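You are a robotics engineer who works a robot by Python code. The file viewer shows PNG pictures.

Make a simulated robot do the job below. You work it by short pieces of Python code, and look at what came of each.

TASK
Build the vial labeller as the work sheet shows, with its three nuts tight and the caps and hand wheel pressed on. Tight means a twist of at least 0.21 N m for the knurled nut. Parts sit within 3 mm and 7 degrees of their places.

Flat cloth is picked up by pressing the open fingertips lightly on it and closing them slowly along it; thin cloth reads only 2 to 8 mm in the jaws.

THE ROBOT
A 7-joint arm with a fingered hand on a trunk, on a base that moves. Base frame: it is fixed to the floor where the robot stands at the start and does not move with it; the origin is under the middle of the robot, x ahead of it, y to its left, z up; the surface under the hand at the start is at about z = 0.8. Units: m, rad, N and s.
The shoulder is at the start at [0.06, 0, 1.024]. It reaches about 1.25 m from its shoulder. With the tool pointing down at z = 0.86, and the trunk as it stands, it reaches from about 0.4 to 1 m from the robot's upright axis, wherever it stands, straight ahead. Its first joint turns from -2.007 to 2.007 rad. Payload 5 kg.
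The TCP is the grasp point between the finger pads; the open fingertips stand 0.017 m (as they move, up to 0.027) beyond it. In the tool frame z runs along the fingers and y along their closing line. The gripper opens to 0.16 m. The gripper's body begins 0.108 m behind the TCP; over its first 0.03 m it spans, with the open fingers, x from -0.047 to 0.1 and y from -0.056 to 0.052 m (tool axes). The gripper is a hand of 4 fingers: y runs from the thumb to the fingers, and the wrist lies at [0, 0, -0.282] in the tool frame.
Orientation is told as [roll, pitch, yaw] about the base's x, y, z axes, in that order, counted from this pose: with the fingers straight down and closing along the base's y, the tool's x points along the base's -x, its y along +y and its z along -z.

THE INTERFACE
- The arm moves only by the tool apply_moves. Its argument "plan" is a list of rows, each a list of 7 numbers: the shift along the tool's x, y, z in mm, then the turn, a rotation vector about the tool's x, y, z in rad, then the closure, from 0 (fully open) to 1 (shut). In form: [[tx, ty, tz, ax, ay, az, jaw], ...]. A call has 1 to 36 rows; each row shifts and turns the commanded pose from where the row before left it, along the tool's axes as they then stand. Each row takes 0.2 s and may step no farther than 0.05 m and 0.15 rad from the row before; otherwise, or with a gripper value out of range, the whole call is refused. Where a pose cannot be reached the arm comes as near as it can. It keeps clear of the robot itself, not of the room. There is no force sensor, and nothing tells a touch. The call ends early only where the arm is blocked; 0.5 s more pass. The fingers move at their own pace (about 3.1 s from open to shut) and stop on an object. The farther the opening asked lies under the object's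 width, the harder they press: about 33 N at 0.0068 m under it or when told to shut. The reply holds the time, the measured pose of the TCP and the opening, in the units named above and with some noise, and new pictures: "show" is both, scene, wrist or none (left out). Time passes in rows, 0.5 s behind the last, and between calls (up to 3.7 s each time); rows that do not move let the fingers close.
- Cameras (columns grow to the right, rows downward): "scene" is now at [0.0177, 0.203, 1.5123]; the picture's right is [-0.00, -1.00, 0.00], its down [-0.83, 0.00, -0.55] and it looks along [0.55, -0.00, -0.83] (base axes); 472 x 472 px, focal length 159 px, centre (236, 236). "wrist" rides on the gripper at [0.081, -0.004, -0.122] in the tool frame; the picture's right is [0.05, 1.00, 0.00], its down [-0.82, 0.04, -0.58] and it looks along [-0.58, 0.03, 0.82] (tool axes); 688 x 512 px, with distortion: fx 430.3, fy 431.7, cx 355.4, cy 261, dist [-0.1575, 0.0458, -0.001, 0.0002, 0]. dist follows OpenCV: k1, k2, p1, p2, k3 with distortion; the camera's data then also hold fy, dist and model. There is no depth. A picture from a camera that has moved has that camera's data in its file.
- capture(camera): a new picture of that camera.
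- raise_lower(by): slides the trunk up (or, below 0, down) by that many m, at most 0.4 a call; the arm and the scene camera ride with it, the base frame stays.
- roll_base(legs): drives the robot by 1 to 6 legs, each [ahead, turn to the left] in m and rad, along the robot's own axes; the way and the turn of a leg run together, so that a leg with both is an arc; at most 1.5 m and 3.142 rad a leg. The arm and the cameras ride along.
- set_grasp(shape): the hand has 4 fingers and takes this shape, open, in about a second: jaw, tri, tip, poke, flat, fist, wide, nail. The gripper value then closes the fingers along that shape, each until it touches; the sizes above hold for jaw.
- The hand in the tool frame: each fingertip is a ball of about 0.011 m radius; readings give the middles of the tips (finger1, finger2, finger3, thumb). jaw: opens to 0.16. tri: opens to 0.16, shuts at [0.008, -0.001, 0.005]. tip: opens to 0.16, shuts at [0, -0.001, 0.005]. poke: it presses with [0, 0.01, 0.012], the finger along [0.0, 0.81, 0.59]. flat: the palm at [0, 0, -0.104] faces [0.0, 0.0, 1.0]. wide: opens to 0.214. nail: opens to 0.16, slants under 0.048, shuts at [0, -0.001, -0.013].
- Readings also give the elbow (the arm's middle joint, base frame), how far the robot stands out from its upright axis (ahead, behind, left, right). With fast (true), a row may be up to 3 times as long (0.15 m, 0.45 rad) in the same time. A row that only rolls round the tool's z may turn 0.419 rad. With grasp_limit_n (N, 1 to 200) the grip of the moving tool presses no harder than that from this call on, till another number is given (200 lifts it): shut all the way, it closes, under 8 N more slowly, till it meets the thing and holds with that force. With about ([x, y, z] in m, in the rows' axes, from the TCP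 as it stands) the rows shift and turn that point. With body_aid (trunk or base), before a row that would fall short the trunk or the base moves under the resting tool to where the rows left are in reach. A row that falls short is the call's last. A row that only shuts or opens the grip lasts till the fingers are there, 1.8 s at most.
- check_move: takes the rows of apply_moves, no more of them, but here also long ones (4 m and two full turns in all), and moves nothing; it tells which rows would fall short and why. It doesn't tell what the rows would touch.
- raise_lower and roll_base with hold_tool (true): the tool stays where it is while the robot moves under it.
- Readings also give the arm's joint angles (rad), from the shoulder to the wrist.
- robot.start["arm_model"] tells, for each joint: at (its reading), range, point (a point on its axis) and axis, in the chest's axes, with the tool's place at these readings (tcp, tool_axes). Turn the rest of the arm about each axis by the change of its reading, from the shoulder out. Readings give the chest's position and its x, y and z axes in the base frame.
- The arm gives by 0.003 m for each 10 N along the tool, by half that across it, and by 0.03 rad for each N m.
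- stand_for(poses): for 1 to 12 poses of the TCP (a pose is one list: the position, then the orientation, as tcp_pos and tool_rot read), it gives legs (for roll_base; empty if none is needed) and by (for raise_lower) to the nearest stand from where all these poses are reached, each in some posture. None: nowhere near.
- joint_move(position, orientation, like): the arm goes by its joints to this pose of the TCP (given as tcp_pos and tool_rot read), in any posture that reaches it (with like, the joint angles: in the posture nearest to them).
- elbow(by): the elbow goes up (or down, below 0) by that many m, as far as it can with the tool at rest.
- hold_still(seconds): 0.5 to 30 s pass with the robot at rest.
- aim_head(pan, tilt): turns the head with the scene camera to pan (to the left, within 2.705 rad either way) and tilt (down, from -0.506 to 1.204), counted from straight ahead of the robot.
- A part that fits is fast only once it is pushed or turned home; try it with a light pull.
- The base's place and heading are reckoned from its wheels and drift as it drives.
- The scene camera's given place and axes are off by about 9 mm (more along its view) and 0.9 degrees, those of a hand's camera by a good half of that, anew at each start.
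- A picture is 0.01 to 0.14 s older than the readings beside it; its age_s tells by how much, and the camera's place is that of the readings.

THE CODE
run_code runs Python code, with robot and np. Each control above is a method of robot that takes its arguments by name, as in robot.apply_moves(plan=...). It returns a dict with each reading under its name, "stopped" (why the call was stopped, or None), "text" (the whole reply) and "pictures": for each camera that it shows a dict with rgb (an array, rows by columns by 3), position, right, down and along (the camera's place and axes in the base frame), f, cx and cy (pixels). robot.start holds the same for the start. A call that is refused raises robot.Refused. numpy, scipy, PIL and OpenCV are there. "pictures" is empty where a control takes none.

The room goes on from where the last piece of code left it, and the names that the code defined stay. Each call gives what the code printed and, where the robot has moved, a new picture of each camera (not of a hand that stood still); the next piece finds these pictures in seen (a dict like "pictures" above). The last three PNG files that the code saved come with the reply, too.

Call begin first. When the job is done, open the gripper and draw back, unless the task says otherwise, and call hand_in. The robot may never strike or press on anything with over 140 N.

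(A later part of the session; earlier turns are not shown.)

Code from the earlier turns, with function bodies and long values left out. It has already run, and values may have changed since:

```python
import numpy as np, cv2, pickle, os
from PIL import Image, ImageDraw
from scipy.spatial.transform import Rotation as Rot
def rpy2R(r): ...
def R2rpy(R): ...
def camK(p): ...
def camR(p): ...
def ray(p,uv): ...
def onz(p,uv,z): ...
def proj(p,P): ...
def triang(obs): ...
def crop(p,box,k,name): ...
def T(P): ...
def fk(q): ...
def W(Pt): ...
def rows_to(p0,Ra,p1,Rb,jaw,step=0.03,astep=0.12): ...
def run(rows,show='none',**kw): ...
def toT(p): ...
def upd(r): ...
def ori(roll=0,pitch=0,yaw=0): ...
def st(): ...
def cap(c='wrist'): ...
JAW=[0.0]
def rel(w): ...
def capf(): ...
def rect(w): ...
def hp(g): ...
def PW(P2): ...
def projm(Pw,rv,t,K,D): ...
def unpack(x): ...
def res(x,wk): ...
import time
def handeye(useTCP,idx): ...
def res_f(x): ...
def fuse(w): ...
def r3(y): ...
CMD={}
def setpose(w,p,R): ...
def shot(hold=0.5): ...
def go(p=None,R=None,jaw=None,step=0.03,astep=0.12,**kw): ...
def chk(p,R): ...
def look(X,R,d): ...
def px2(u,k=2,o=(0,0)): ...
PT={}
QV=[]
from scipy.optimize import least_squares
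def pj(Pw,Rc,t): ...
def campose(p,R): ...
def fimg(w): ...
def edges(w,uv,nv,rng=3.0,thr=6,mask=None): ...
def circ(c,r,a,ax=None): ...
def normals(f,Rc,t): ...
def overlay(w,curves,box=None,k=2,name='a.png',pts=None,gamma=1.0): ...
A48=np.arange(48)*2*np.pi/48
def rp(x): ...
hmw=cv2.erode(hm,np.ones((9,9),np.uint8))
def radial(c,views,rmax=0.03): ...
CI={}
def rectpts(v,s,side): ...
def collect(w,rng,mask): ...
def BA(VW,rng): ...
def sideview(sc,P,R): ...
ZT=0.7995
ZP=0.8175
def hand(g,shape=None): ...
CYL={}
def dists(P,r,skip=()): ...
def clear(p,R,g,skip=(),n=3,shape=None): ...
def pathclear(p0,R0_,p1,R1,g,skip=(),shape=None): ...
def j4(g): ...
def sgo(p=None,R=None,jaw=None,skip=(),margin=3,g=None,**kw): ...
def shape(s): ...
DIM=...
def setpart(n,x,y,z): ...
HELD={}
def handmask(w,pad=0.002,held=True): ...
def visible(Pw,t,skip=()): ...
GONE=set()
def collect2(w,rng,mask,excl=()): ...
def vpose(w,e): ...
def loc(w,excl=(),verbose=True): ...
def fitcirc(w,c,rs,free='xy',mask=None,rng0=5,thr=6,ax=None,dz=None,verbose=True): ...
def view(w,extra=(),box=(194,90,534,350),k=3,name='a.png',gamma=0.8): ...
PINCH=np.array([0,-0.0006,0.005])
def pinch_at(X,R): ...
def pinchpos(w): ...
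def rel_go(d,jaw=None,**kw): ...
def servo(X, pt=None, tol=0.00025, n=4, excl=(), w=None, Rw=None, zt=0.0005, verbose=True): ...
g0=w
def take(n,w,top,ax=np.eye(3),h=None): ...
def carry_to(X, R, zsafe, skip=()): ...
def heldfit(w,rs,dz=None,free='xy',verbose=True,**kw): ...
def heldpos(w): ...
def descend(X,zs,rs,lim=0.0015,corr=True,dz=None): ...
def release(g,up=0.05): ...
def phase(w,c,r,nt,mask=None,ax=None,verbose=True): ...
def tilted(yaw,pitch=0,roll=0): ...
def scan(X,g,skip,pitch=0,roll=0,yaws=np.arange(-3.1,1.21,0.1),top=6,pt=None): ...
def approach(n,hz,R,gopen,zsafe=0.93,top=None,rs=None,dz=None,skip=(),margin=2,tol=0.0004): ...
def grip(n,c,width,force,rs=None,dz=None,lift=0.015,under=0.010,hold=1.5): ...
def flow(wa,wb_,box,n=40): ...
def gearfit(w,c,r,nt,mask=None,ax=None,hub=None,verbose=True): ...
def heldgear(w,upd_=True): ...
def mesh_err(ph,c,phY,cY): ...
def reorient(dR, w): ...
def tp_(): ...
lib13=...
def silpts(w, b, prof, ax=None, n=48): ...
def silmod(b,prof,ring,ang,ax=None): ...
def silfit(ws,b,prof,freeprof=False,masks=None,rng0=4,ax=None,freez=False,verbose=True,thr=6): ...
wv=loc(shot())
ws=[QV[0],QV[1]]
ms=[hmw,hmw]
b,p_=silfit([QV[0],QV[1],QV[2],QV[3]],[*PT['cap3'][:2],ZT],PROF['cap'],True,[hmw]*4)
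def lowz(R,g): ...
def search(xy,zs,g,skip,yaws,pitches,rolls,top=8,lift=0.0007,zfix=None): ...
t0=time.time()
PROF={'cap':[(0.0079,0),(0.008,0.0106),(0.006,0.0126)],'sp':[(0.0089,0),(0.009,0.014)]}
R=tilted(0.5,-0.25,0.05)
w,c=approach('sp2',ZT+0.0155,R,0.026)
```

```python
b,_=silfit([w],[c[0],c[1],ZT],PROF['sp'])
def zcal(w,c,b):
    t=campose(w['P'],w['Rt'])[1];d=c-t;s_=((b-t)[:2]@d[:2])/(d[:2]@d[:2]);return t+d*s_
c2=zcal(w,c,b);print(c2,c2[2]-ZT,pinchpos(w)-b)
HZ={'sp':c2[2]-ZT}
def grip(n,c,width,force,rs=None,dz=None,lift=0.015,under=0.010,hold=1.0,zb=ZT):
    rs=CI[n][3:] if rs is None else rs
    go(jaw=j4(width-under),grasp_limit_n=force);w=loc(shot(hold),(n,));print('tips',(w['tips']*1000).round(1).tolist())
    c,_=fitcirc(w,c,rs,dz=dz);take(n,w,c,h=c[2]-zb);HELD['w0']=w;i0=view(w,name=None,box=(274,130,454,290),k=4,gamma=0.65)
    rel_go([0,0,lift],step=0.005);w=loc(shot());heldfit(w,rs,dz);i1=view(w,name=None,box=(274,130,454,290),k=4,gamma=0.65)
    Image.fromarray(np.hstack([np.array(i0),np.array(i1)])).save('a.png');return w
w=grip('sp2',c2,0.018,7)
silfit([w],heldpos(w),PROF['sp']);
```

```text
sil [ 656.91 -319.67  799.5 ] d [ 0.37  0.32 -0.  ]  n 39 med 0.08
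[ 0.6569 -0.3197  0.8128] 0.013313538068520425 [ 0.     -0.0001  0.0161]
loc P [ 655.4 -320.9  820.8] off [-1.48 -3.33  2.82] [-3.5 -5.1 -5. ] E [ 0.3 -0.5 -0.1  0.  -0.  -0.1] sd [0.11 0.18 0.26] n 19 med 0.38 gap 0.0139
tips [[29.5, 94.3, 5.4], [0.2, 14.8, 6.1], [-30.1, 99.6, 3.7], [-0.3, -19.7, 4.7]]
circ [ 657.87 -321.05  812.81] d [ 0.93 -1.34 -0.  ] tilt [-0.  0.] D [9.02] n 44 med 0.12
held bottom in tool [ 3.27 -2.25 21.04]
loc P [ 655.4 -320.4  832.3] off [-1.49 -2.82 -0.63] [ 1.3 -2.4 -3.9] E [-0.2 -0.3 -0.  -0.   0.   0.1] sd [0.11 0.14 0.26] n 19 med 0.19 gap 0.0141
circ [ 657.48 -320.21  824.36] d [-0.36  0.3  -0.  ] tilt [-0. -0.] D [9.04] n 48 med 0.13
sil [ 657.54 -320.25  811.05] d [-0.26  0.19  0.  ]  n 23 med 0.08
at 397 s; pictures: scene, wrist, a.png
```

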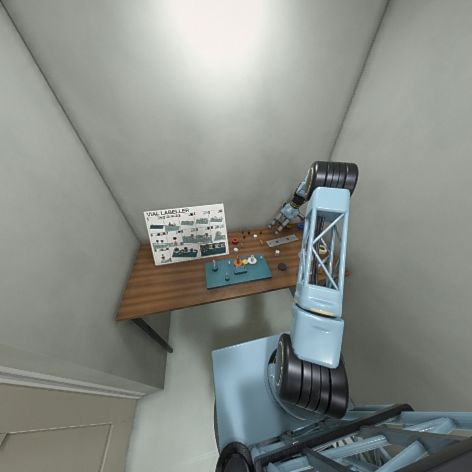

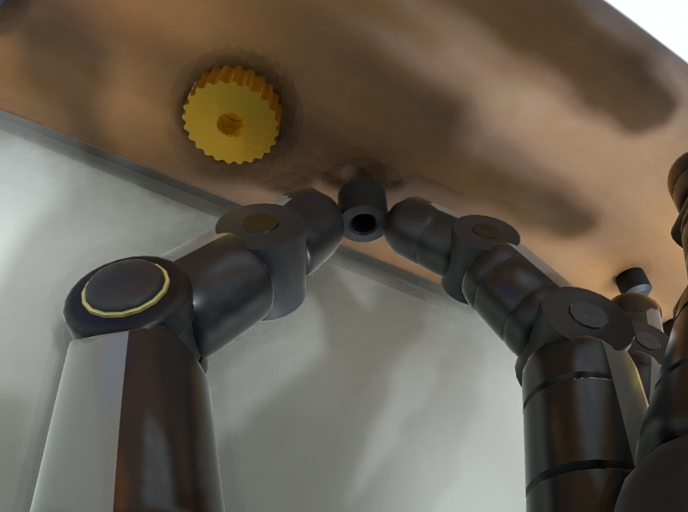

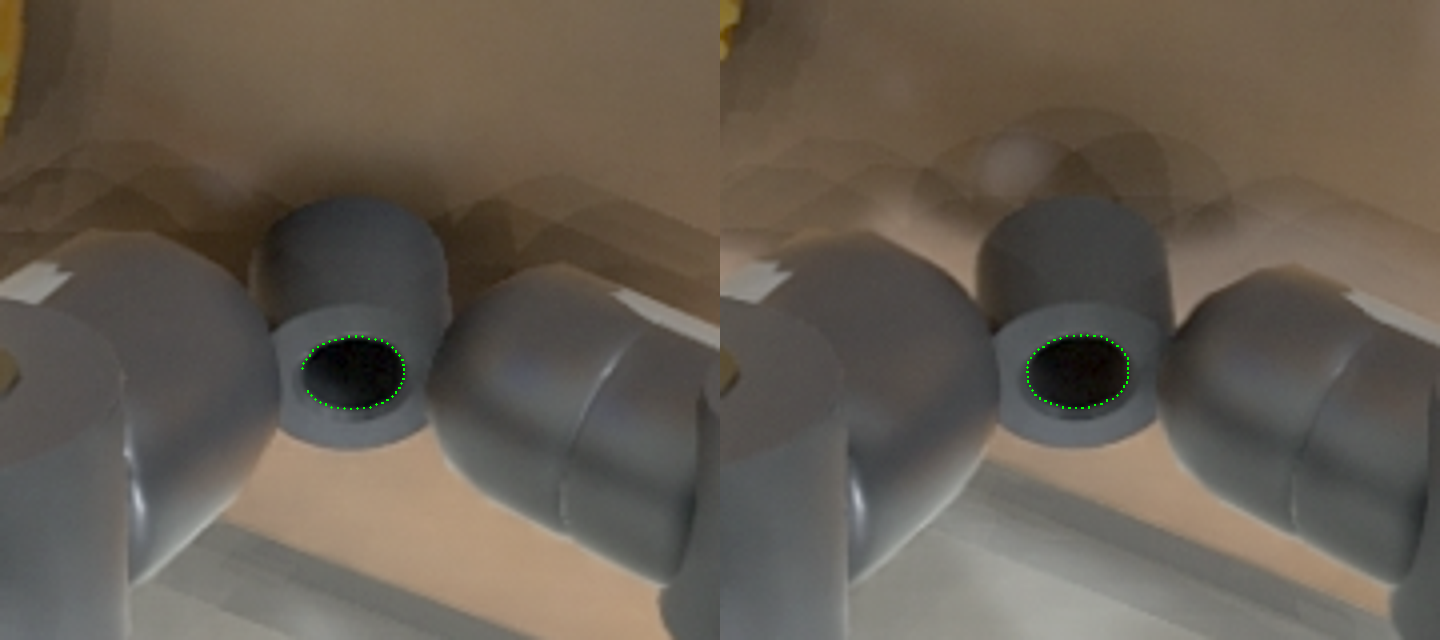

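```python
def reheld(w,rs,dz=None):
    c,_=heldfit(w,rs,dz);HELD['t']=w['Rt'].T@(c-w['P'])-HELD['R'][:,2]*HELD['h']
reheld(w,[0.0045])
P_=CI['sL']
for yw in (-2.3,-2.25,-2.2,-2.15,-2.1):
    R=tilted(yw,-0.25,0.05);print(yw,[clear(np.array([P_[0],P_[1],ZP+dz])-R@HELD['t'],R,0.025,('plate','sL'),2) for dz in (0.004,0.010)])
R=tilted(-2.2,-0.25,0.05)
sgo(CMD['p']+[0,0,0.03],skip=('table',),margin=1);sgo([0.55,-0.2,0.94],tilted(-0.2,-0.25,0.05));sgo([0.42,-0.0,0.95],tilted(-1.5,-0.25,0.05))
print(chk(np.array([P_[0],P_[1],0.9])-R@HELD['t'],R))
carry_to([P_[0],P_[1],P_[2]+0.006],R,0.91,skip=('sL',))
w=loc(shot());reheld(w,[0.0045]);print(w['q'],(w['Rt']@HELD['R'])[:,2]);view(w,box=(0,0,688,512),k=2,name='b.png');
```

```text
circ [ 657.49 -320.21  824.36] d [-0.35  0.3   0.  ] tilt [-0. -0.] D [9.03] n 48 med 0.13
-2.3 [[(-1.9, 'wr1', 'spareD'), (6.0, 'org', 'finger')], [(3.9, 'wr1', 'spareD'), (9.7, 'org', 'fnail')]]
-2.25 [[(1.5, 'wr1', 'spareD'), (7.0, 'org', 'finger')], [(5.3, 'wr1', 'spareD'), (10.6, 'org', 'finger')]]
-2.2 [[(6.1, 'wr1', 'spareD'), (7.5, 'sheet', 'spareD')], [(8.5, 'wr1', 'spareD'), (9.4, 'sheet', 'spareD')]]
-2.15 [[(2.8, 'sheet', 'spareM'), (9.1, 'org', 'finger')], [(4.5, 'sheet', 'spareM'), (12.4, 'org', 'finger')]]
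-2.1 [[(-2.4, 'sheet', 'spareM'), (10.1, 'org', 'finger')], [(-0.8, 'sheet', 'spareM'), (13.3, 'org', 'finger')]]
every row is in reach
loc P [397.6 105.6 880.4] off [-1.31 -1.16 -0.39] [ 0.1 -2.  -2.6] E [ 0.5  0.9 -0.8  0.5 -0.4  0.4] sd [0.1  0.08 0.13] n 153 med 0.39 gap 0.0136
circ [395.12 104.29 872.42] d [-0.65 -0.24  0.  ] tilt [-0.  0.] D [9.11] n 31 med 0.34
[-0.45   0.391 -0.175  2.032 -0.159  0.897  1.023] [-0.0081  0.0009  1.    ]
at 407 s; pictures: scene, wrist, b.png
```

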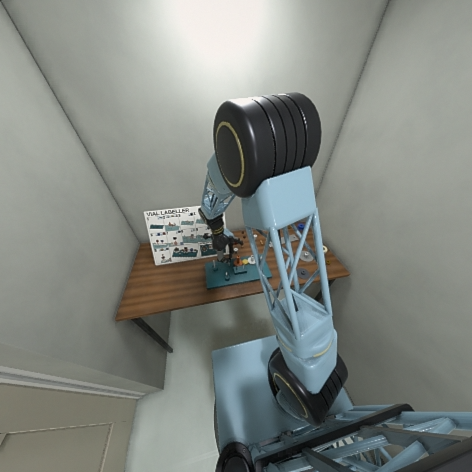

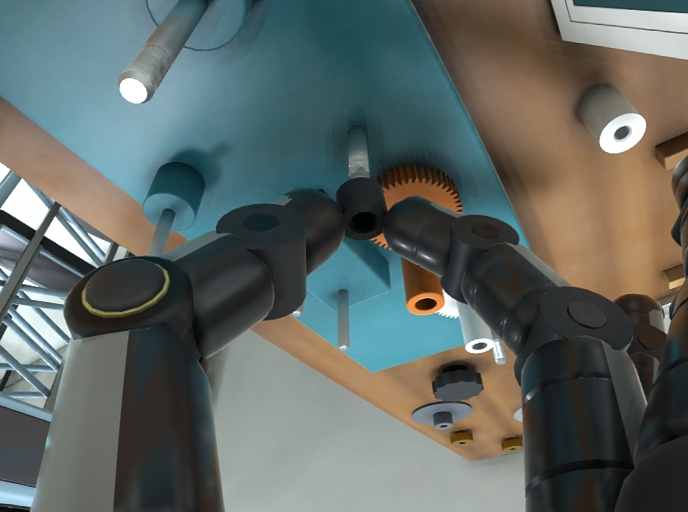

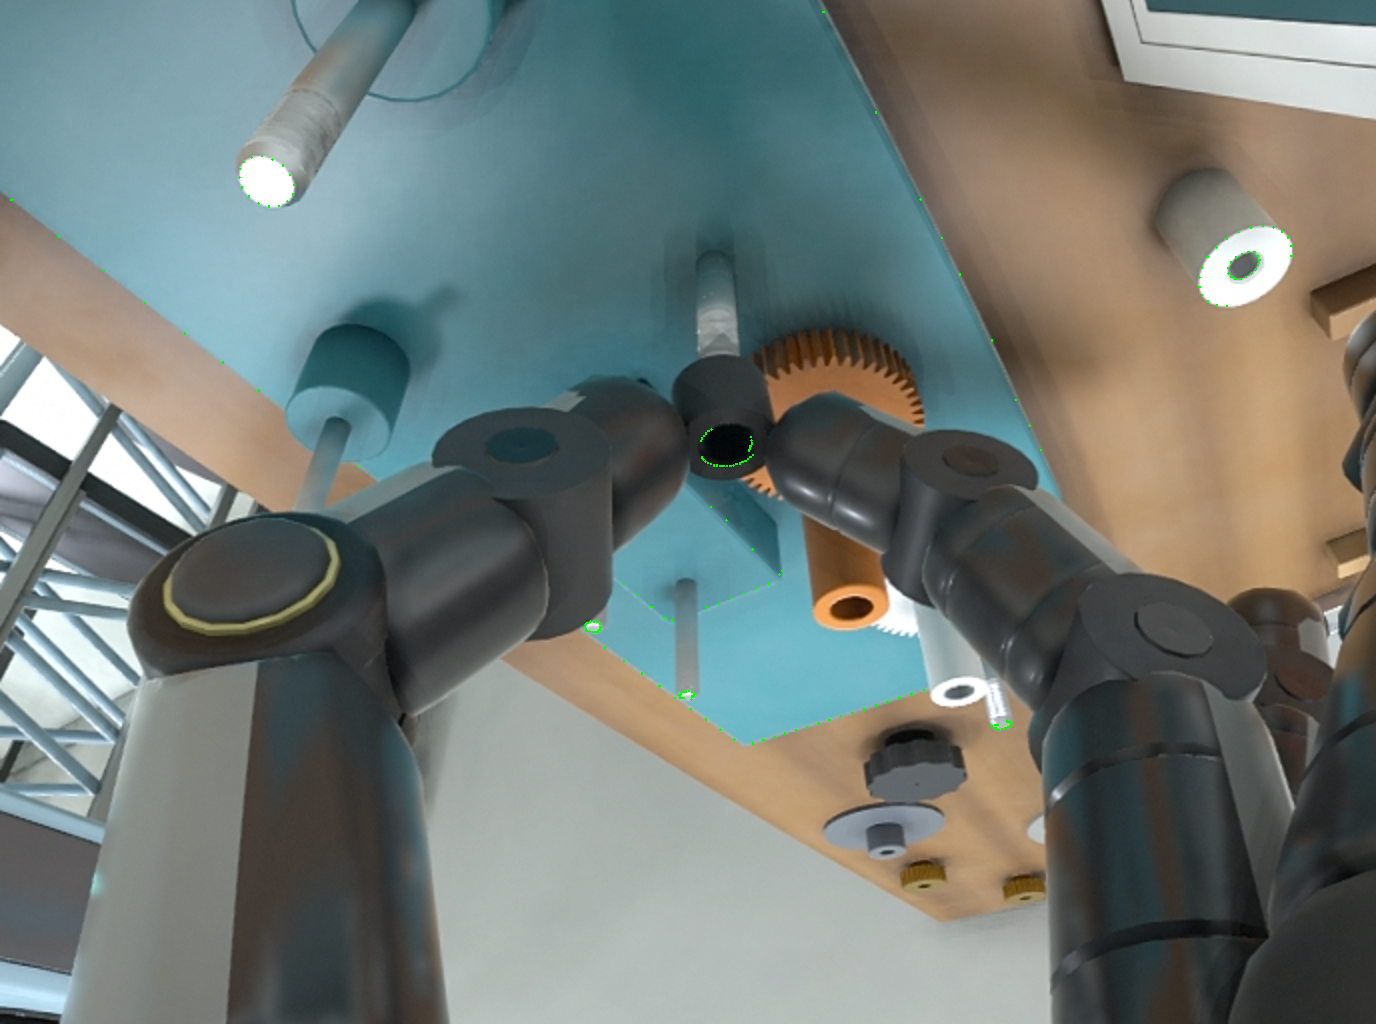

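```python
b,_=silfit([w],heldpos(w),PROF['sp']);heldfit(w,[0.0045],thr=2.5);heldfit(w,[0.0045],thr=2.5,rng0=3)
HELD['t']=w['Rt'].T@(b-w['P']);view(w,[circ(b,0.009,A48),circ(b+[0,0,0.014],0.009,A48),circ([P_[0],P_[1],ZP],0.004,A48)],box=(304,110,424,250),k=7,gamma=0.55)
print((b-[P_[0],P_[1],0])*1000)
```

```text
sil [395.63 105.56 859.11] d [ 0.41  1.29 -0.  ]  n 29 med 0.4
circ [395.13 104.3  872.42] d [0.01 0.02 0.  ] tilt [-0.  0.] D [9.14] n 33 med 0.38
circ [395.18 104.36 872.42] d [0.06 0.07 0.  ] tilt [-0.  0.] D [9.23] n 32 med 0.38
[ -0.2117  -0.2061 859.1076]
at 407 s; pictures: a.png
```

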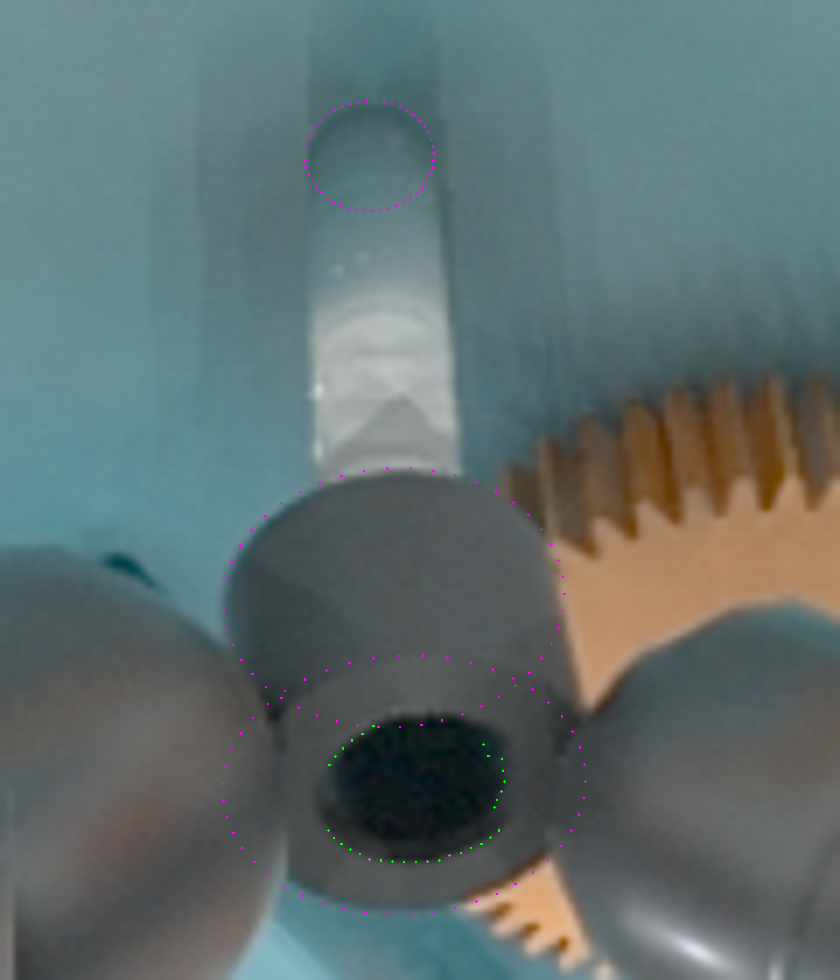

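```python
w=descend(P_,[P_[2]+0.0015,P_[2]-0.001,P_[2]-0.004,P_[2]-0.010,P_[2]-0.018,ZP+0.010,ZP+0.006],None);view(w,gamma=0.6);
```

```text
z 855.2 bottom [  0.09  -0.31 855.15] lag -0.05 gap 0.0136
 z 852.7 bottom [  0.4    0.05 852.98] lag 0.22 gap 0.0136
 z 849.7 bottom [  0.27  -0.67 848.9 ] lag -0.58 gap 0.0127
 z 843.7 bottom [  0.14  -0.27 843.73] lag -0.56 gap 0.0122
 z 835.7 bottom [  0.48   0.59 836.31] lag 0.05 gap 0.0108
 z 827.5 bottom [  0.45   0.26 827.56] lag 0.11 gap 0.0108
 z 823.5 bottom [ -0.37  -0.29 823.75] lag 0.36 gap 0.011
at 418 s; pictures: scene, wrist, a.png
```

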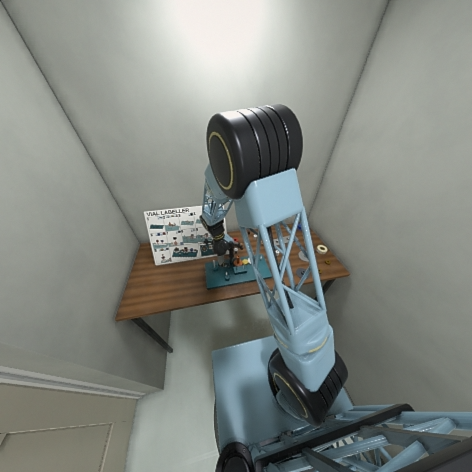

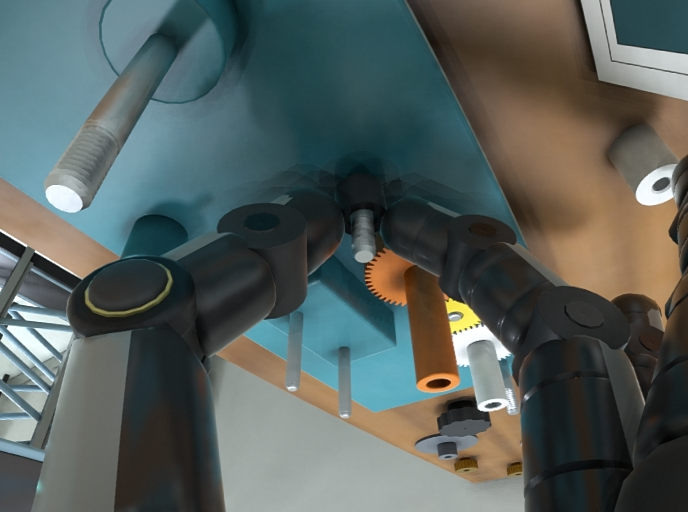

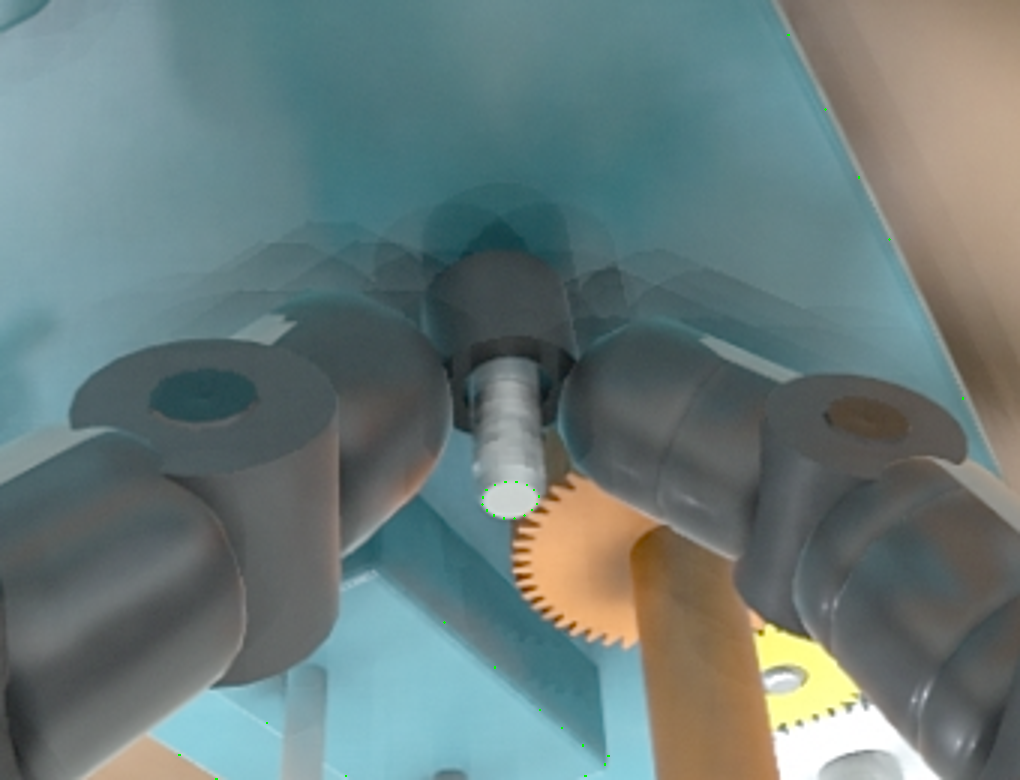

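```python
release(0.024,0.06);setpart('sp2',P_[0],P_[1],ZP)
w=loc(shot());silfit([w],[P_[0],P_[1],ZP],PROF['sp']);view(w,box=(234,60,494,260),k=3,name='b.png',gamma=0.6)
l7=open('lib7.py').read()
l7=l7.replace("S.append(np.r_[tt+[0,-4,11.3],3.5]);lab.append('tnail')","[(S.append(np.r_[tt+[dx,-4,13.3+0.6*(g<30)],1.5]),lab.append('tnail')) for dx in (-4,0,4)]")
l7=l7.replace("S.append(np.r_[ft+[0,2,9.3],3.5]);lab.append('fnail')","[(S.append(np.r_[ft+[dx,2,11.3+0.6*(g<30)],1.5]),lab.append('fnail')) for dx in (-4,0,4)]")
open('lib7.py','w').write(l7);exec(l7)
print(lowz(tilted(0,-0.25,0.05),0.025))
search(CI['sp1'],ZT,0.025,('sp1','table'),np.arange(-0.3,1.25,0.05),(-0.3,-0.2,-0.15,-0.1),(0.03,0.06,0.09),lift=0.0003,top=10)
```

```text
tips [[30.0, 125.0, -15.0], [0.0, 22.0, 8.0], [-30.0, 115.0, -7.0], [-0.0, -25.0, 5.0]] 0.022
loc P [397.2 105.3 905.2] off [-0.5  -1.78  0.23] [ 0.9 -1.7 -2.2] E [-0.5  0.4 -0.3 -0.3  0.2 -0. ] sd [0.09 0.09 0.13] n 180 med 0.3 gap 0.022
sil [396.01 105.7  817.5 ] d [ 0.17 -0.07  0.  ]  n 40 med 0.12
0.01634824805625541
((5.0, 'wallB', 'palm'), 0.55, -0.15, 0.09, np.float64(17.6))
((4.9, 'st2', 'spareM'), 0.55, -0.2, 0.09, np.float64(17.7))
((3.7, 'red', 'spareM'), 0.6, -0.2, 0.09, np.float64(17.7))
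((3.6, 'red', 'spareM'), -0.0, -0.15, 0.09, np.float64(17.6))
((3.6, 'cap2', 'finger'), -0.0, -0.1, 0.09, np.float64(17.5))
((3.3, 'cap2', 'finger'), -0.05, -0.3, 0.09, np.float64(17.7))
((3.1, 'cap2', 'finger'), -0.05, -0.2, 0.09, np.float64(17.7))
((3.0, 'cap2', 'finger'), -0.05, -0.15, 0.09, np.float64(17.6))
((2.8, 'red', 'spareM'), 0.6, -0.15, 0.09, np.float64(17.6))
((2.8, 'cap2', 'finger'), -0.05, -0.1, 0.09, np.float64(17.5))
at 423 s; pictures: scene, wrist, b.png
```

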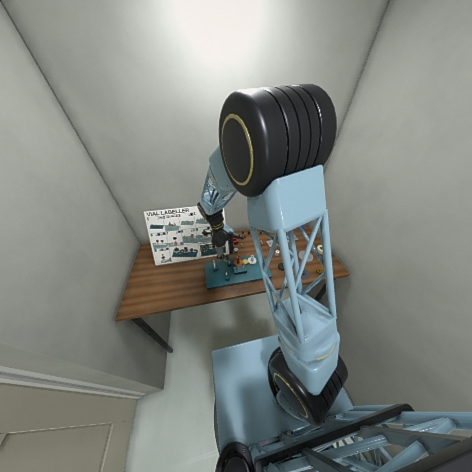

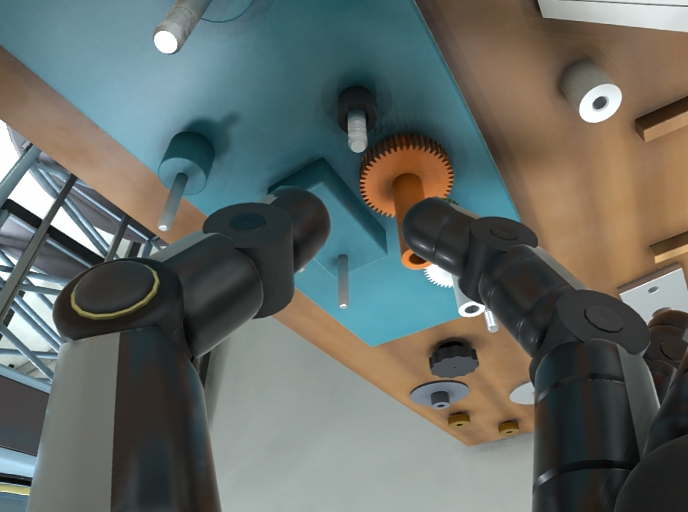

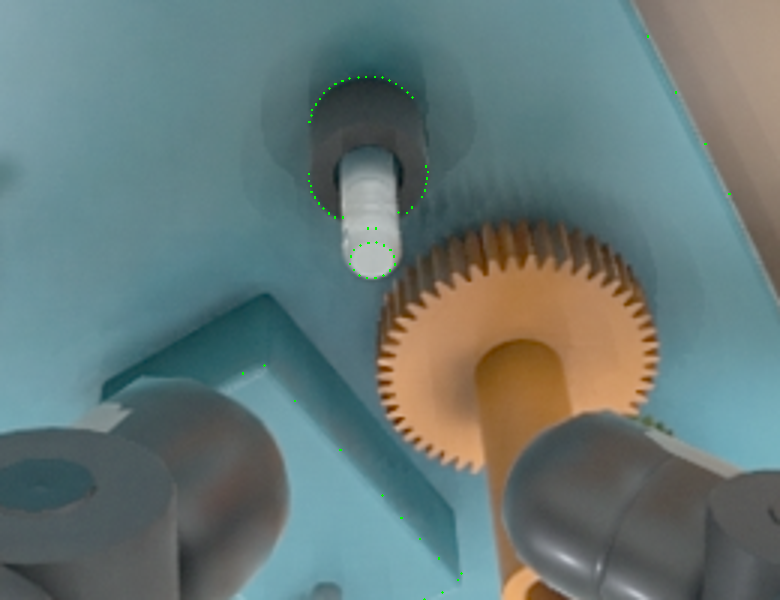

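```python
R=tilted(0.55,-0.2,0.05);X=np.array([*CI['sp1'][:2],ZT+0.0165])
for sp_ in ('up','both'): SPARE[0]=sp_;print(clear(X-R@PINCH,R,0.025,('sp1','table'),5))
def approach(n,hz,R,gopen,zsafe=0.93,prof=None,skip=(),margin=2,tol=0.0005,rs=None,zb=ZT):
    xy=np.array(CYL[n][0][:2]);ztop=max(c_[4] for c_ in CYL[n]);X=np.r_[xy,hz];p=pinch_at(X,R)
    def find(w,xy):
        if prof is not None: return silfit([w],[xy[0],xy[1],zb],prof)[0]
        return fitcirc(w,[xy[0],xy[1],CI[n][2]],CI[n][3:] if rs is None else rs)[0]
    if CMD['p'][2]<zsafe: sgo([CMD['p'][0],CMD['p'][1],zsafe],margin=-1)
    sgo([p[0],p[1],max(zsafe,p[2]+0.03)],R,jaw=j4(gopen),g=gopen+0.004,astep=0.1)
    sgo(pinch_at([X[0],X[1],ztop+0.020],R),R,skip=(n,)+tuple(skip),margin=margin,step=0.02)
    w=loc(shot(),(n,));c=find(w,xy);X[:2]=c[:2]
    sgo(CMD['p']+X-pinchpos(w)+[0,0,0.002],skip=(n,'table')+tuple(skip),margin=margin,step=0.006,g=gopen)
    zdown=0
    for i in range(4):
        w=loc(shot(),(n,),False);c=find(w,c);e=np.r_[c[:2],hz]-pinchpos(w);print(' err',(e*1000).round(2),'off',(w['off']*1000).round(1),'sd',w['sd'][:3].round(2))
        if i and dz_<-0.0007 and pinchpos(w)[2]-zl>dz_*0.25: touch=True
        elif i==0: touch=False
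        if touch: e[2]=0;print(' (no further down)')
        if (np.hypot(*e[:2])<tol and abs(e[2])<0.0005) or i==3: break
        if np.linalg.norm(e)>0.006: raise RuntimeError('large step')
        dz_=e[2];zl=pinchpos(w)[2];rel_go(e*[0.8,0.8,1])
    return w,c
def grip2(n,w0,b,width,force,prof,under=0.012,lift=0.018,wait=2):
    # close and lift in one call; b: the part's bottom centre as it stood
    j=j4(width-under);JAW[0]=j;p1=CMD['p']+[0,0,lift]
    r=run([[0,0,0,0,0,0,j]]*(1+wait)+rows_to(CMD['p'],CMD['R'],p1,CMD['R'],j,0.005),grasp_limit_n=force);CMD['p']=p1
    take(n,w0,b,h=0);HELD['h']=max(z for r_,z in prof);HELD['prof']=prof
    w=loc(shot());resil(w);print('tips',(w['tips']*1000).round(1).tolist());return w
def resil(w,**kw):
    b,_=silfit([w],heldpos(w),HELD['prof'],ax=w['Rt']@HELD['R'],**kw);HELD['t']=w['Rt'].T@(b-w['P']);return b
def heldcurves(w): return [circ(heldpos(w)+(w['Rt']@HELD['R'])[:,2]*z,r_,A48,w['Rt']@HELD['R']) for r_,z in HELD['prof']]
SPARE[0]='up'
sgo(CMD['p']+[0,0,0.04]);sgo([0.42,-0.0,0.95],tilted(-1.2,-0.2,0.05));sgo([0.52,-0.08,0.94],tilted(0.2,-0.2,0.05))
w,b=approach('sp1',ZT+0.0165,R,0.025,prof=PROF['sp']);view(w,gamma=0.6);SPARE[0]='both'
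```

```text
[(4.5, 'cap1', 'finger'), (7.4, 'red', 'spare'), (13.5, 'wallB', 'palm'), (13.8, 'st2', 'spare'), (14.7, 'cap2', 'finger')]
[(-0.3, 'st2', 'spareM'), (2.6, 'red', 'spareM'), (4.5, 'cap1', 'finger'), (13.5, 'wallB', 'palm'), (14.7, 'cap2', 'finger')]
no landmarks
sil [650.04 -75.77 799.5 ] d [ 0.94  0.02 -0.  ]  n 48 med 0.08
no landmarks
sil [649.24 -75.23 799.5 ] d [-0.8   0.54  0.  ]  n 48 med 0.15
Traceback (most recent call last):
  File "code58", line 34, in <module>
    w,b=approach('sp1',ZT+0.0165,R,0.025,prof=PROF['sp']);view(w,gamma=0.6);SPARE[0]='both'
        ~~~~~~~~^^^^^^^^^^^^^^^^^^^^^^^^^^^^^^^^^^^^^^^^^
  File "code58", line 15, in approach
    w=loc(shot(),(n,),False);c=find(w,c);e=np.r_[c[:2],hz]-pinchpos(w);print(' err',(e*1000).round(2),'off',(w['off']*1000).round(1),'sd',w['sd'][:3].round(2))
                                                                                                             ~^^^^^^^
KeyError: 'off'
at 434 s; pictures: scene, wrist
```

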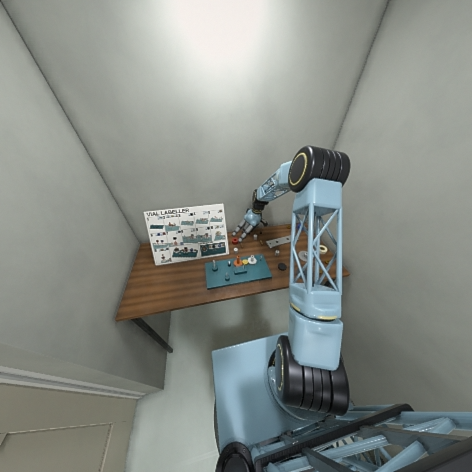

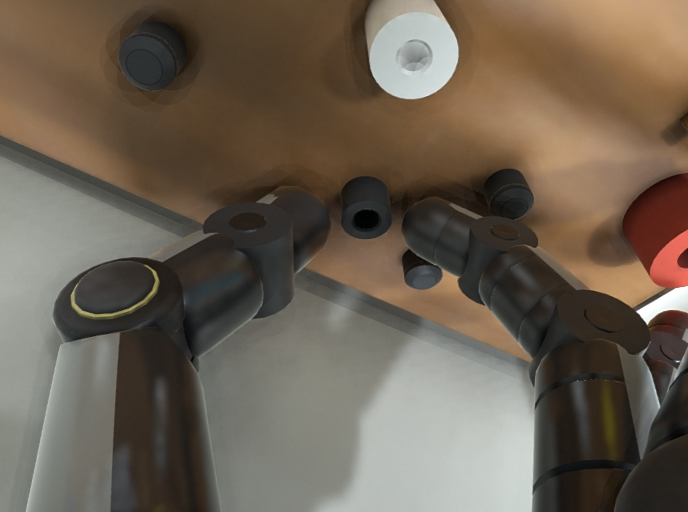

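```python
w=shot();m=handmask(w)
print([(z[0],len(z[1])) for z in collect2(w,4,m,('sp1',))],CI['wr2'],GONE)
v=CI['wr2'];t=campose(w['P'],w['Rt'])[1]
print(visible(circ(v[:3],v[4],A48),t,('wr2',)).mean(),visible(circ(v[:3],v[4],A48),t,()).mean())
fitcirc(w,v[:3],[0.0106],rng0=6,free='xyr')
overlay(w,[circ(v[:3],r_,A48) for r_ in v[3:]],(300,0,560,260),3,'a.png');print(w['e'],pinchpos(w))
```

```text
[] [ 0.5942 -0.1017  0.8255  0.004   0.0106] {'org', 'pW', 'sp2', 'pY', 'pO', 'yel', 'wht'}
1.0 1.0
circ [ 592.86 -102.62  825.51] d [-1.35 -0.9  -0.  ] tilt [-0.  0.] D [21.12] n 47 med 0.11
[-0.6645 -2.8251  1.0083 -1.5342 -2.6893 -4.6781] [ 0.6492 -0.0759  0.8178]
at 434 s; pictures: scene, wrist, a.png
```

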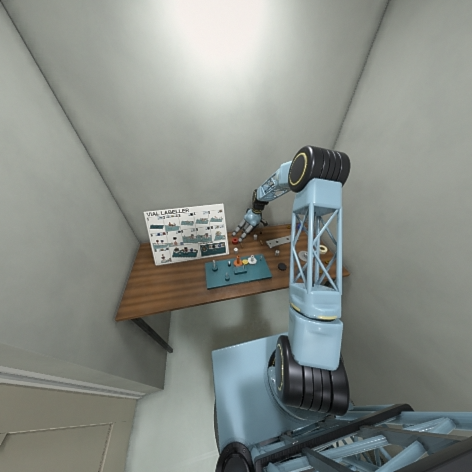

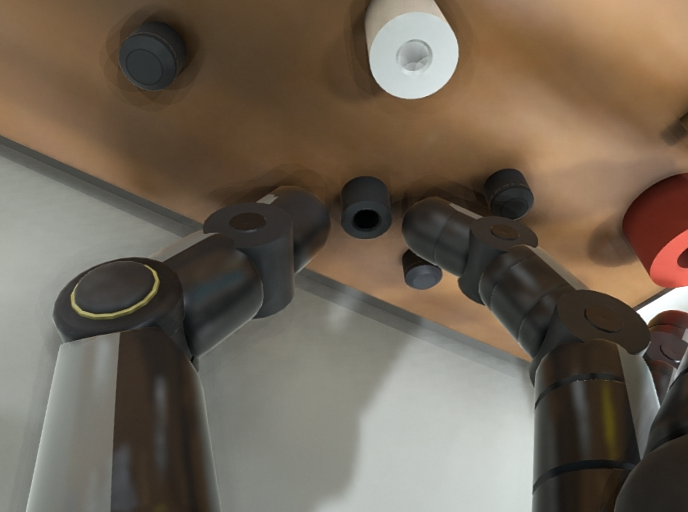

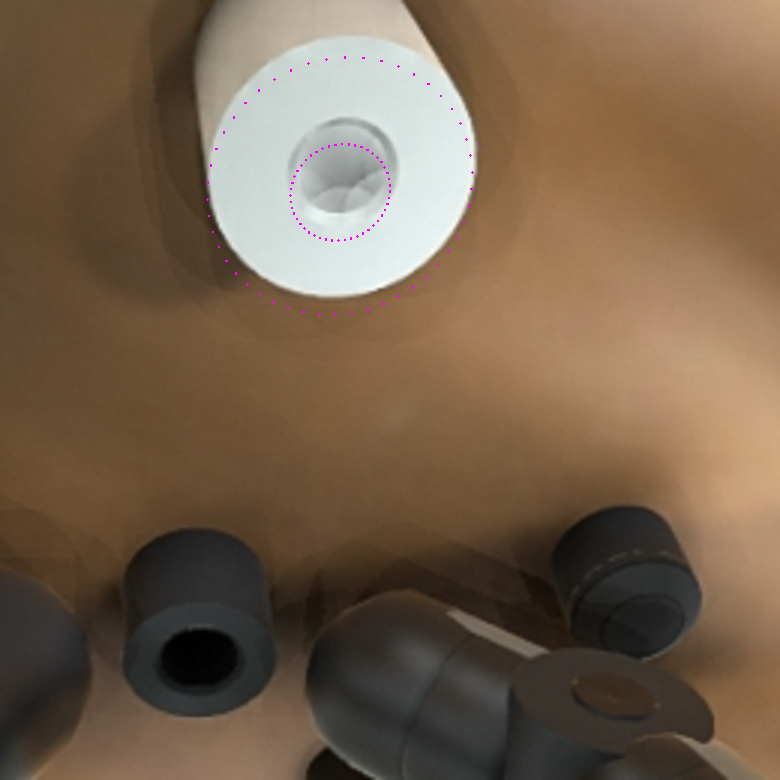

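```python
SIL={n:(np.r_[PT[n][:2],ZT],PROF['cap']) for n in ('cap1','cap2','cap3')};SIL['sp1']=(np.array([0.64905,-0.0759,ZT]),PROF['sp'])
for n in ('wr1','wr2','wr3'): CI[n]=np.r_[CI[n][:3],CI[n][4]]
def collect3(w,rng,mask,excl=()):
    out=collect2(w,rng,mask,excl);Rc,t=campose(w['P'],w['Rt'])
    for n,(b,prof) in SIL.items():
        c=(b-t)@Rc
        if n in GONE or n in excl or not 0.05<c[2]<0.3 or np.hypot(c[0],c[1])>1.0*c[2]: continue
        ring,ang,uv,nv=silpts(w,b,prof,n=24);q,ok,g=edges(w,uv,nv,rng,7,mask);Pw=silmod(b,prof,ring,ang)
        ok&=visible(Pw,t,(n,)+((HELD['n'],) if HELD else ()))
        if ok.sum()>6: out.append((n,Pw[ok],q[ok],nv[ok]))
    return out
def loc(w,excl=(),verbose=True):
    m=handmask(w);e=np.zeros(6);sg=np.array([.5,.5,.5,1,1,1.]);w['obs']=None;w['sd']=sg;w['E']=e;r=np.zeros(1);w['mask']=m
    for rng in (8,4,2.2,1.5):
        o=collect3(w,rng,m,excl)
        if not o: print('no landmarks',rng);continue
        Pw,q,nv=[np.concatenate([z[k] for z in o]) for k in (1,2,3)];s0=0.35*max(1,rng/3)
        def f(e):
            r=((pj(Pw,*campose(*vpose(w,e)))-q)*nv).sum(1)/s0
            return np.r_[r/(1+(r/1.2)**2)**0.35*0.4,e/sg]
        so=least_squares(f,e);e=so.x;setpose(w,*vpose(w,e))
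        r=((pj(Pw,*campose(*vpose(w,e)))-q)*nv).sum(1);w['E']=e;w['obs']=q;w['sd']=np.sqrt(np.diag(np.linalg.inv(so.jac.T@so.jac)))
    w['off']=w['P']-w['cp'];w['roff']=Rot.from_matrix(w['Rt']@w['cR'].T).as_rotvec()
    if verbose: print('loc P',(w['P']*1000).round(1),'off',(w['off']*1000).round(2),'E',e.round(1),'sd',w['sd'][:3].round(2),'n',len(r),'med',np.median(np.abs(r)).round(2),'gap',w['gap'])
    return w
w=loc(shot());b,_=silfit([w],SIL['sp1'][0],PROF['sp']);e=np.r_[b[:2],ZT+0.0165]-pinchpos(w);print(e*1000)
rel_go(e*[0.8,0.8,1]);w=loc(shot());b,_=silfit([w],b,PROF['sp']);e=np.r_[b[:2],ZT+0.0165]-pinchpos(w);print(e*1000);view(w,box=(0,0,688,512),k=2,gamma=0.6);
```

```text
loc P [648.3 -76.5 822.3] off [-0.57 -3.23  0.59] E [ 0.1 -0.4 -0.4 -0.2  0.   0.2] sd [0.09 0.08 0.13] n 81 med 0.18 gap 0.022
sil [649.05 -75.85 799.5 ] d [0.   0.05 0.  ]  n 48 med 0.06
[-0.256   0.4389 -1.4197]
loc P [647.3 -76.4 821.1] off [-1.37 -3.45  0.78] E [ 0.5  0.3 -0.2 -0.2  0.   0.2] sd [0.09 0.08 0.14] n 84 med 0.17 gap 0.024
sil [649.07 -75.87 799.5 ] d [ 0.01 -0.02  0.  ]  n 48 med 0.08
[ 0.7607  0.28   -0.185 ]
at 436 s; pictures: scene, wrist, a.png
```

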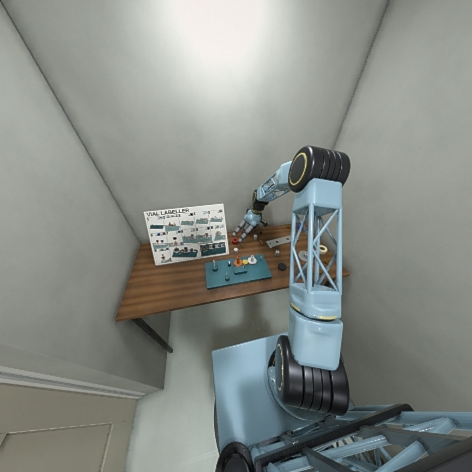

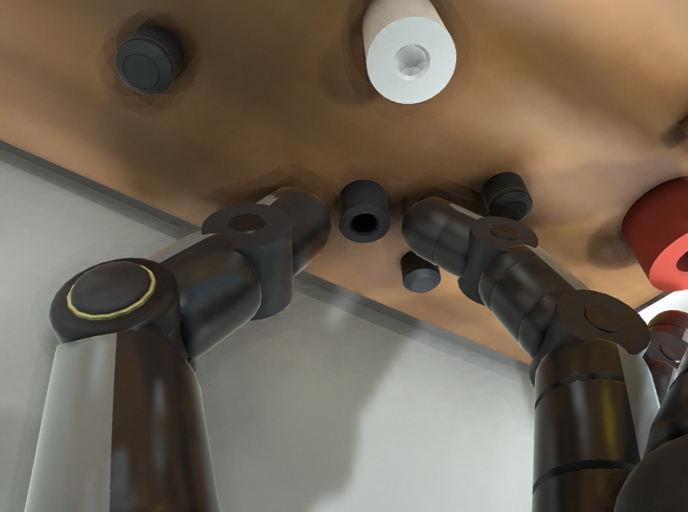

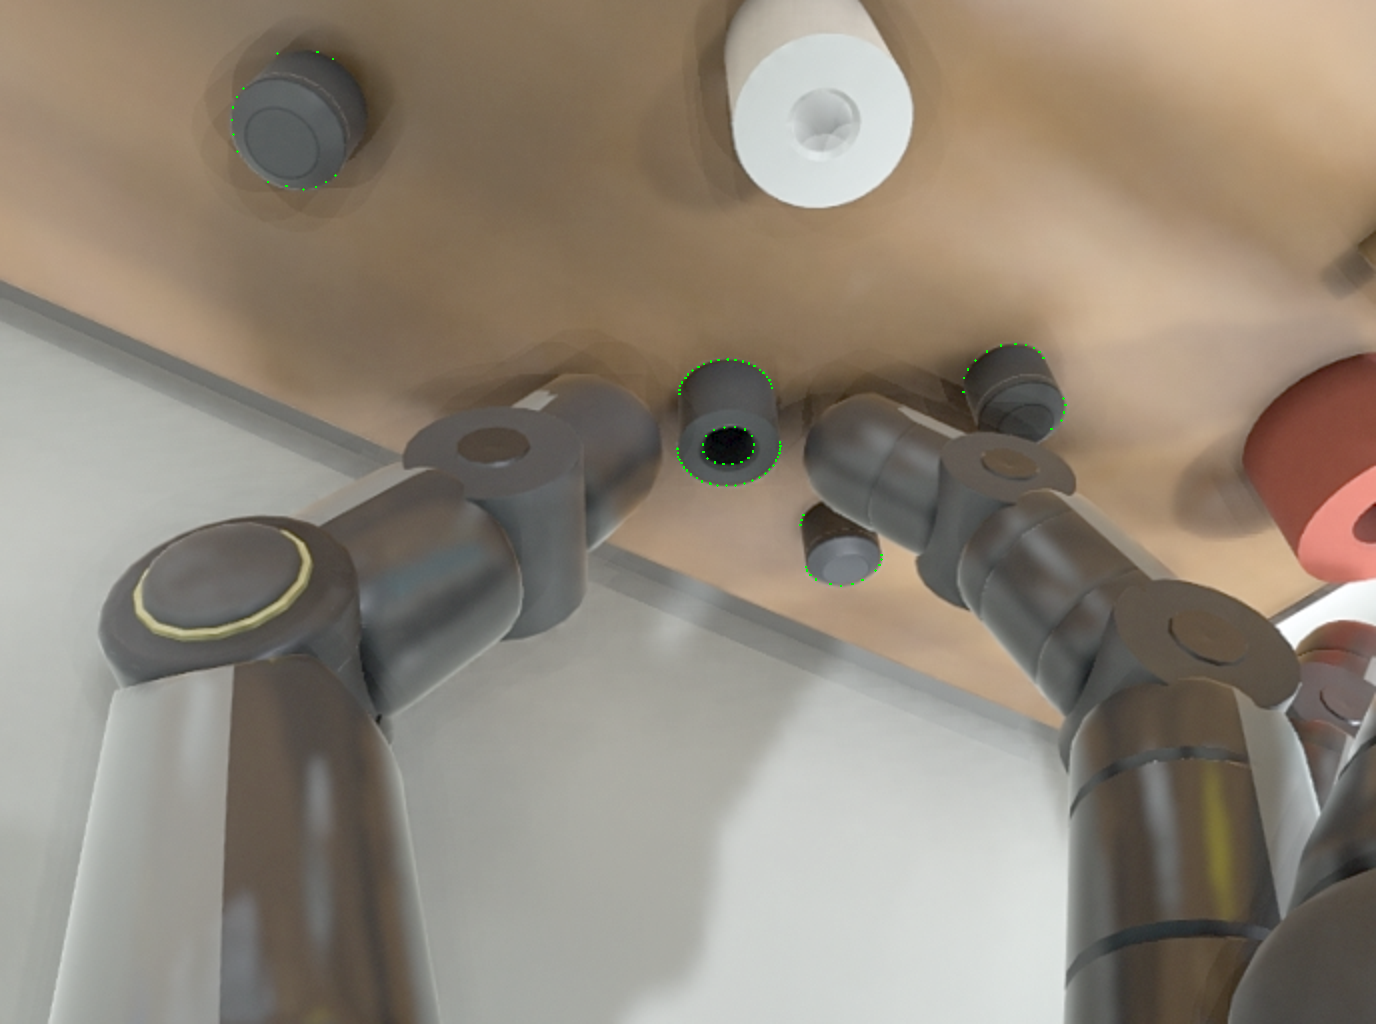

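```python
for w_ in (QV[0],QV[1],wv,w): fitcirc(w_,CI['wr2'][:3],[0.0106],rng0=7,mask=hmw if w_ in QV[:2] else None) if False else None
for w_,m_ in ((QV[0],hmw),(QV[1],hmw),(wv,None),(w,None)): c_,_=fitcirc(w_,CI['wr2'][:3],[0.0106],rng0=8,mask=m_)
CI['wr2'][:2]=c_[:2];setpart('wr2',c_[0],c_[1],ZT)
rel_go([0.0007,0.0002,0]);w=loc(shot());b,_=silfit([w],b,PROF['sp']);print((np.r_[b[:2],ZT+0.0165]-pinchpos(w))*1000)
w=grip2('sp1',w,b,0.018,7,PROF['sp']);view(w,heldcurves(w),box=(274,130,454,290),k=5,gamma=0.6);
```

```text
circ [ 594.3  -101.75  825.51] d [ 0.09 -0.03 -0.  ] tilt [-0.  0.] D [21.18] n 48 med 0.09
circ [ 594.27 -101.72  825.51] d [ 0.06  0.01 -0.  ] tilt [0. 0.] D [21.12] n 48 med 0.07
circ [ 592.65 -103.29  825.51] d [-1.56 -1.56 -0.  ] tilt [0. 0.] D [21.17] n 40 med 0.08
circ [ 592.84 -103.28  825.51] d [-1.37 -1.55 -0.  ] tilt [-0.  0.] D [21.04] n 47 med 0.09
loc P [648.3 -76.5 821. ] off [-0.98 -3.79  0.66] E [ 0.7 -0.3 -0.5 -0.1 -0.   0.3] sd [0.07 0.06 0.12] n 110 med 0.21 gap 0.0242
sil [649.04 -75.86 799.5 ] d [-0.03  0.    0.  ]  n 48 med 0.08
[-0.3553  0.4262 -0.0686]
held bottom in tool [ 3.41 -0.82 21.22]
loc P [648.7 -75.7 838.4] off [-0.66 -2.95  0.11] E [-0.4 -0.2  0.5 -0.2  0.   0.3] sd [0.1  0.11 0.2 ] n 51 med 0.24 gap 0.0121
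sil [649.36 -76.02 816.95] d [-0.   -1.01 -0.  ]  n 30 med 0.09
tips [[29.9, 95.1, 3.9], [0.4, 16.3, 7.7], [-29.7, 107.0, -1.2], [0.1, -19.8, 4.5]]
at 440 s; pictures: scene, wrist, a.png
```

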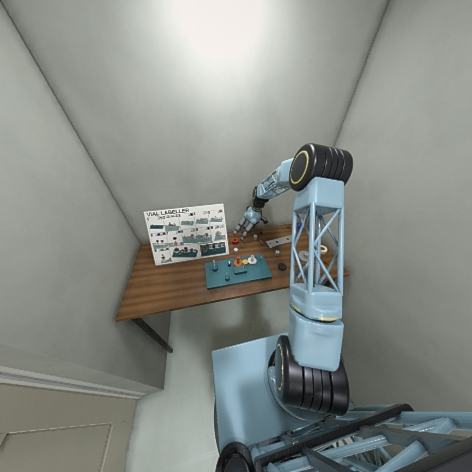

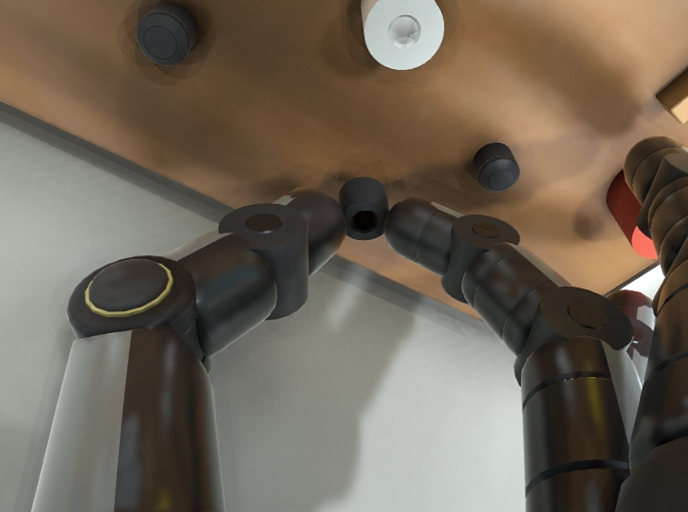

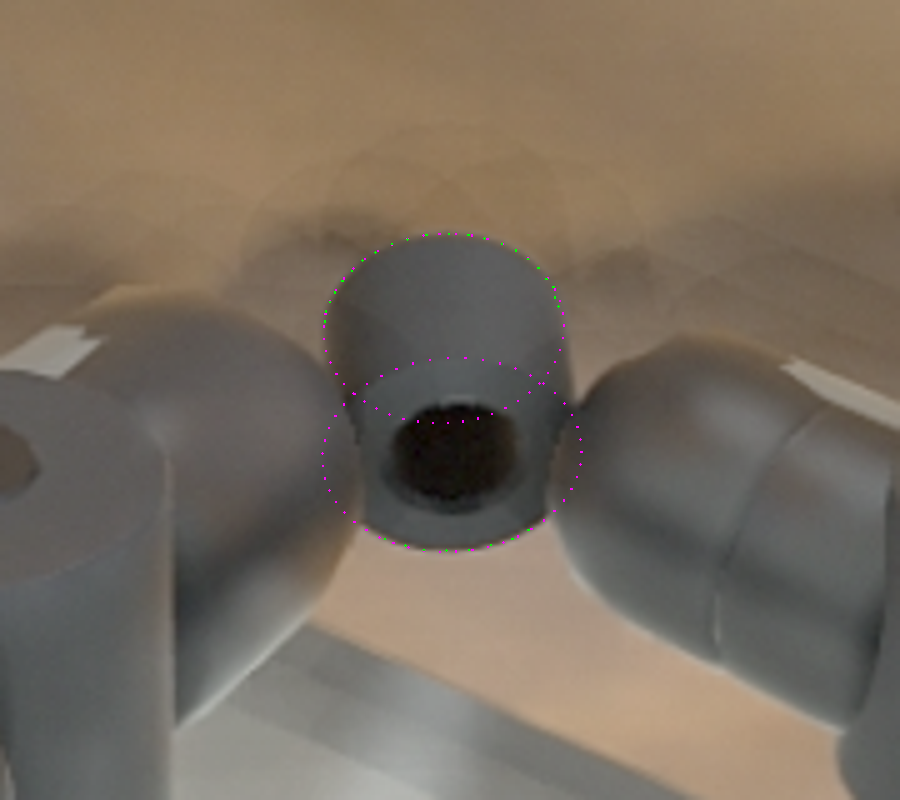

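```python
P_=CI['sR'];R=tilted(-1.55,-0.2,0.05)
sgo(CMD['p']+[0,0,0.04],skip=('table',),margin=1);sgo([0.52,-0.1,0.94],tilted(-0.2,-0.2,0.05))
carry_to([P_[0],P_[1],P_[2]+0.006],R,0.91,skip=('sR',))
w=loc(shot());resil(w);view(w,heldcurves(w),box=(274,100,454,290),k=4,name='b.png',gamma=0.6)
w=servo([P_[0],P_[1],P_[2]+0.002],HELD['t'],tol=0.0005,n=2,zt=0.001,w=w)
w=descend(P_,[P_[2]-0.001,P_[2]-0.004,P_[2]-0.012,ZP+0.012,ZP+0.004],None);view(w,gamma=0.6);
```

```text
loc P [395.5 -76.5 880.9] off [-1.12 -2.73 -0.15] E [-0.  -0.4 -0.1 -0.1  0.1  0.1] sd [0.14 0.18 0.19] n 82 med 0.12 gap 0.0126
sil [394.91 -76.76 859.4 ] d [-0.07  0.14 -0.  ]  n 30 med 0.17
 servo err [-0.19  2.72 -3.65] ang 0 sd [0.14 0.18 0.19]
 servo err [-0.01  0.22 -0.17] ang 0 sd [0.14 0.19 0.19]
 z 852.8 bottom [  0.15  -0.08 852.54] lag -0.21 gap 0.0126
 z 849.8 bottom [ -0.22   0.2  850.06] lag 0.1 gap 0.0126
 z 841.8 bottom [ -0.38  -0.07 842.06] lag 0.4 gap 0.0127
 z 829.5 bottom [ -0.05   0.43 829.07] lag -0.03 gap 0.0127
 z 821.5 bottom [  0.12  -0.43 820.9 ] lag -0.63 gap 0.0127
at 458 s; pictures: scene, wrist, b.png, a.png
```

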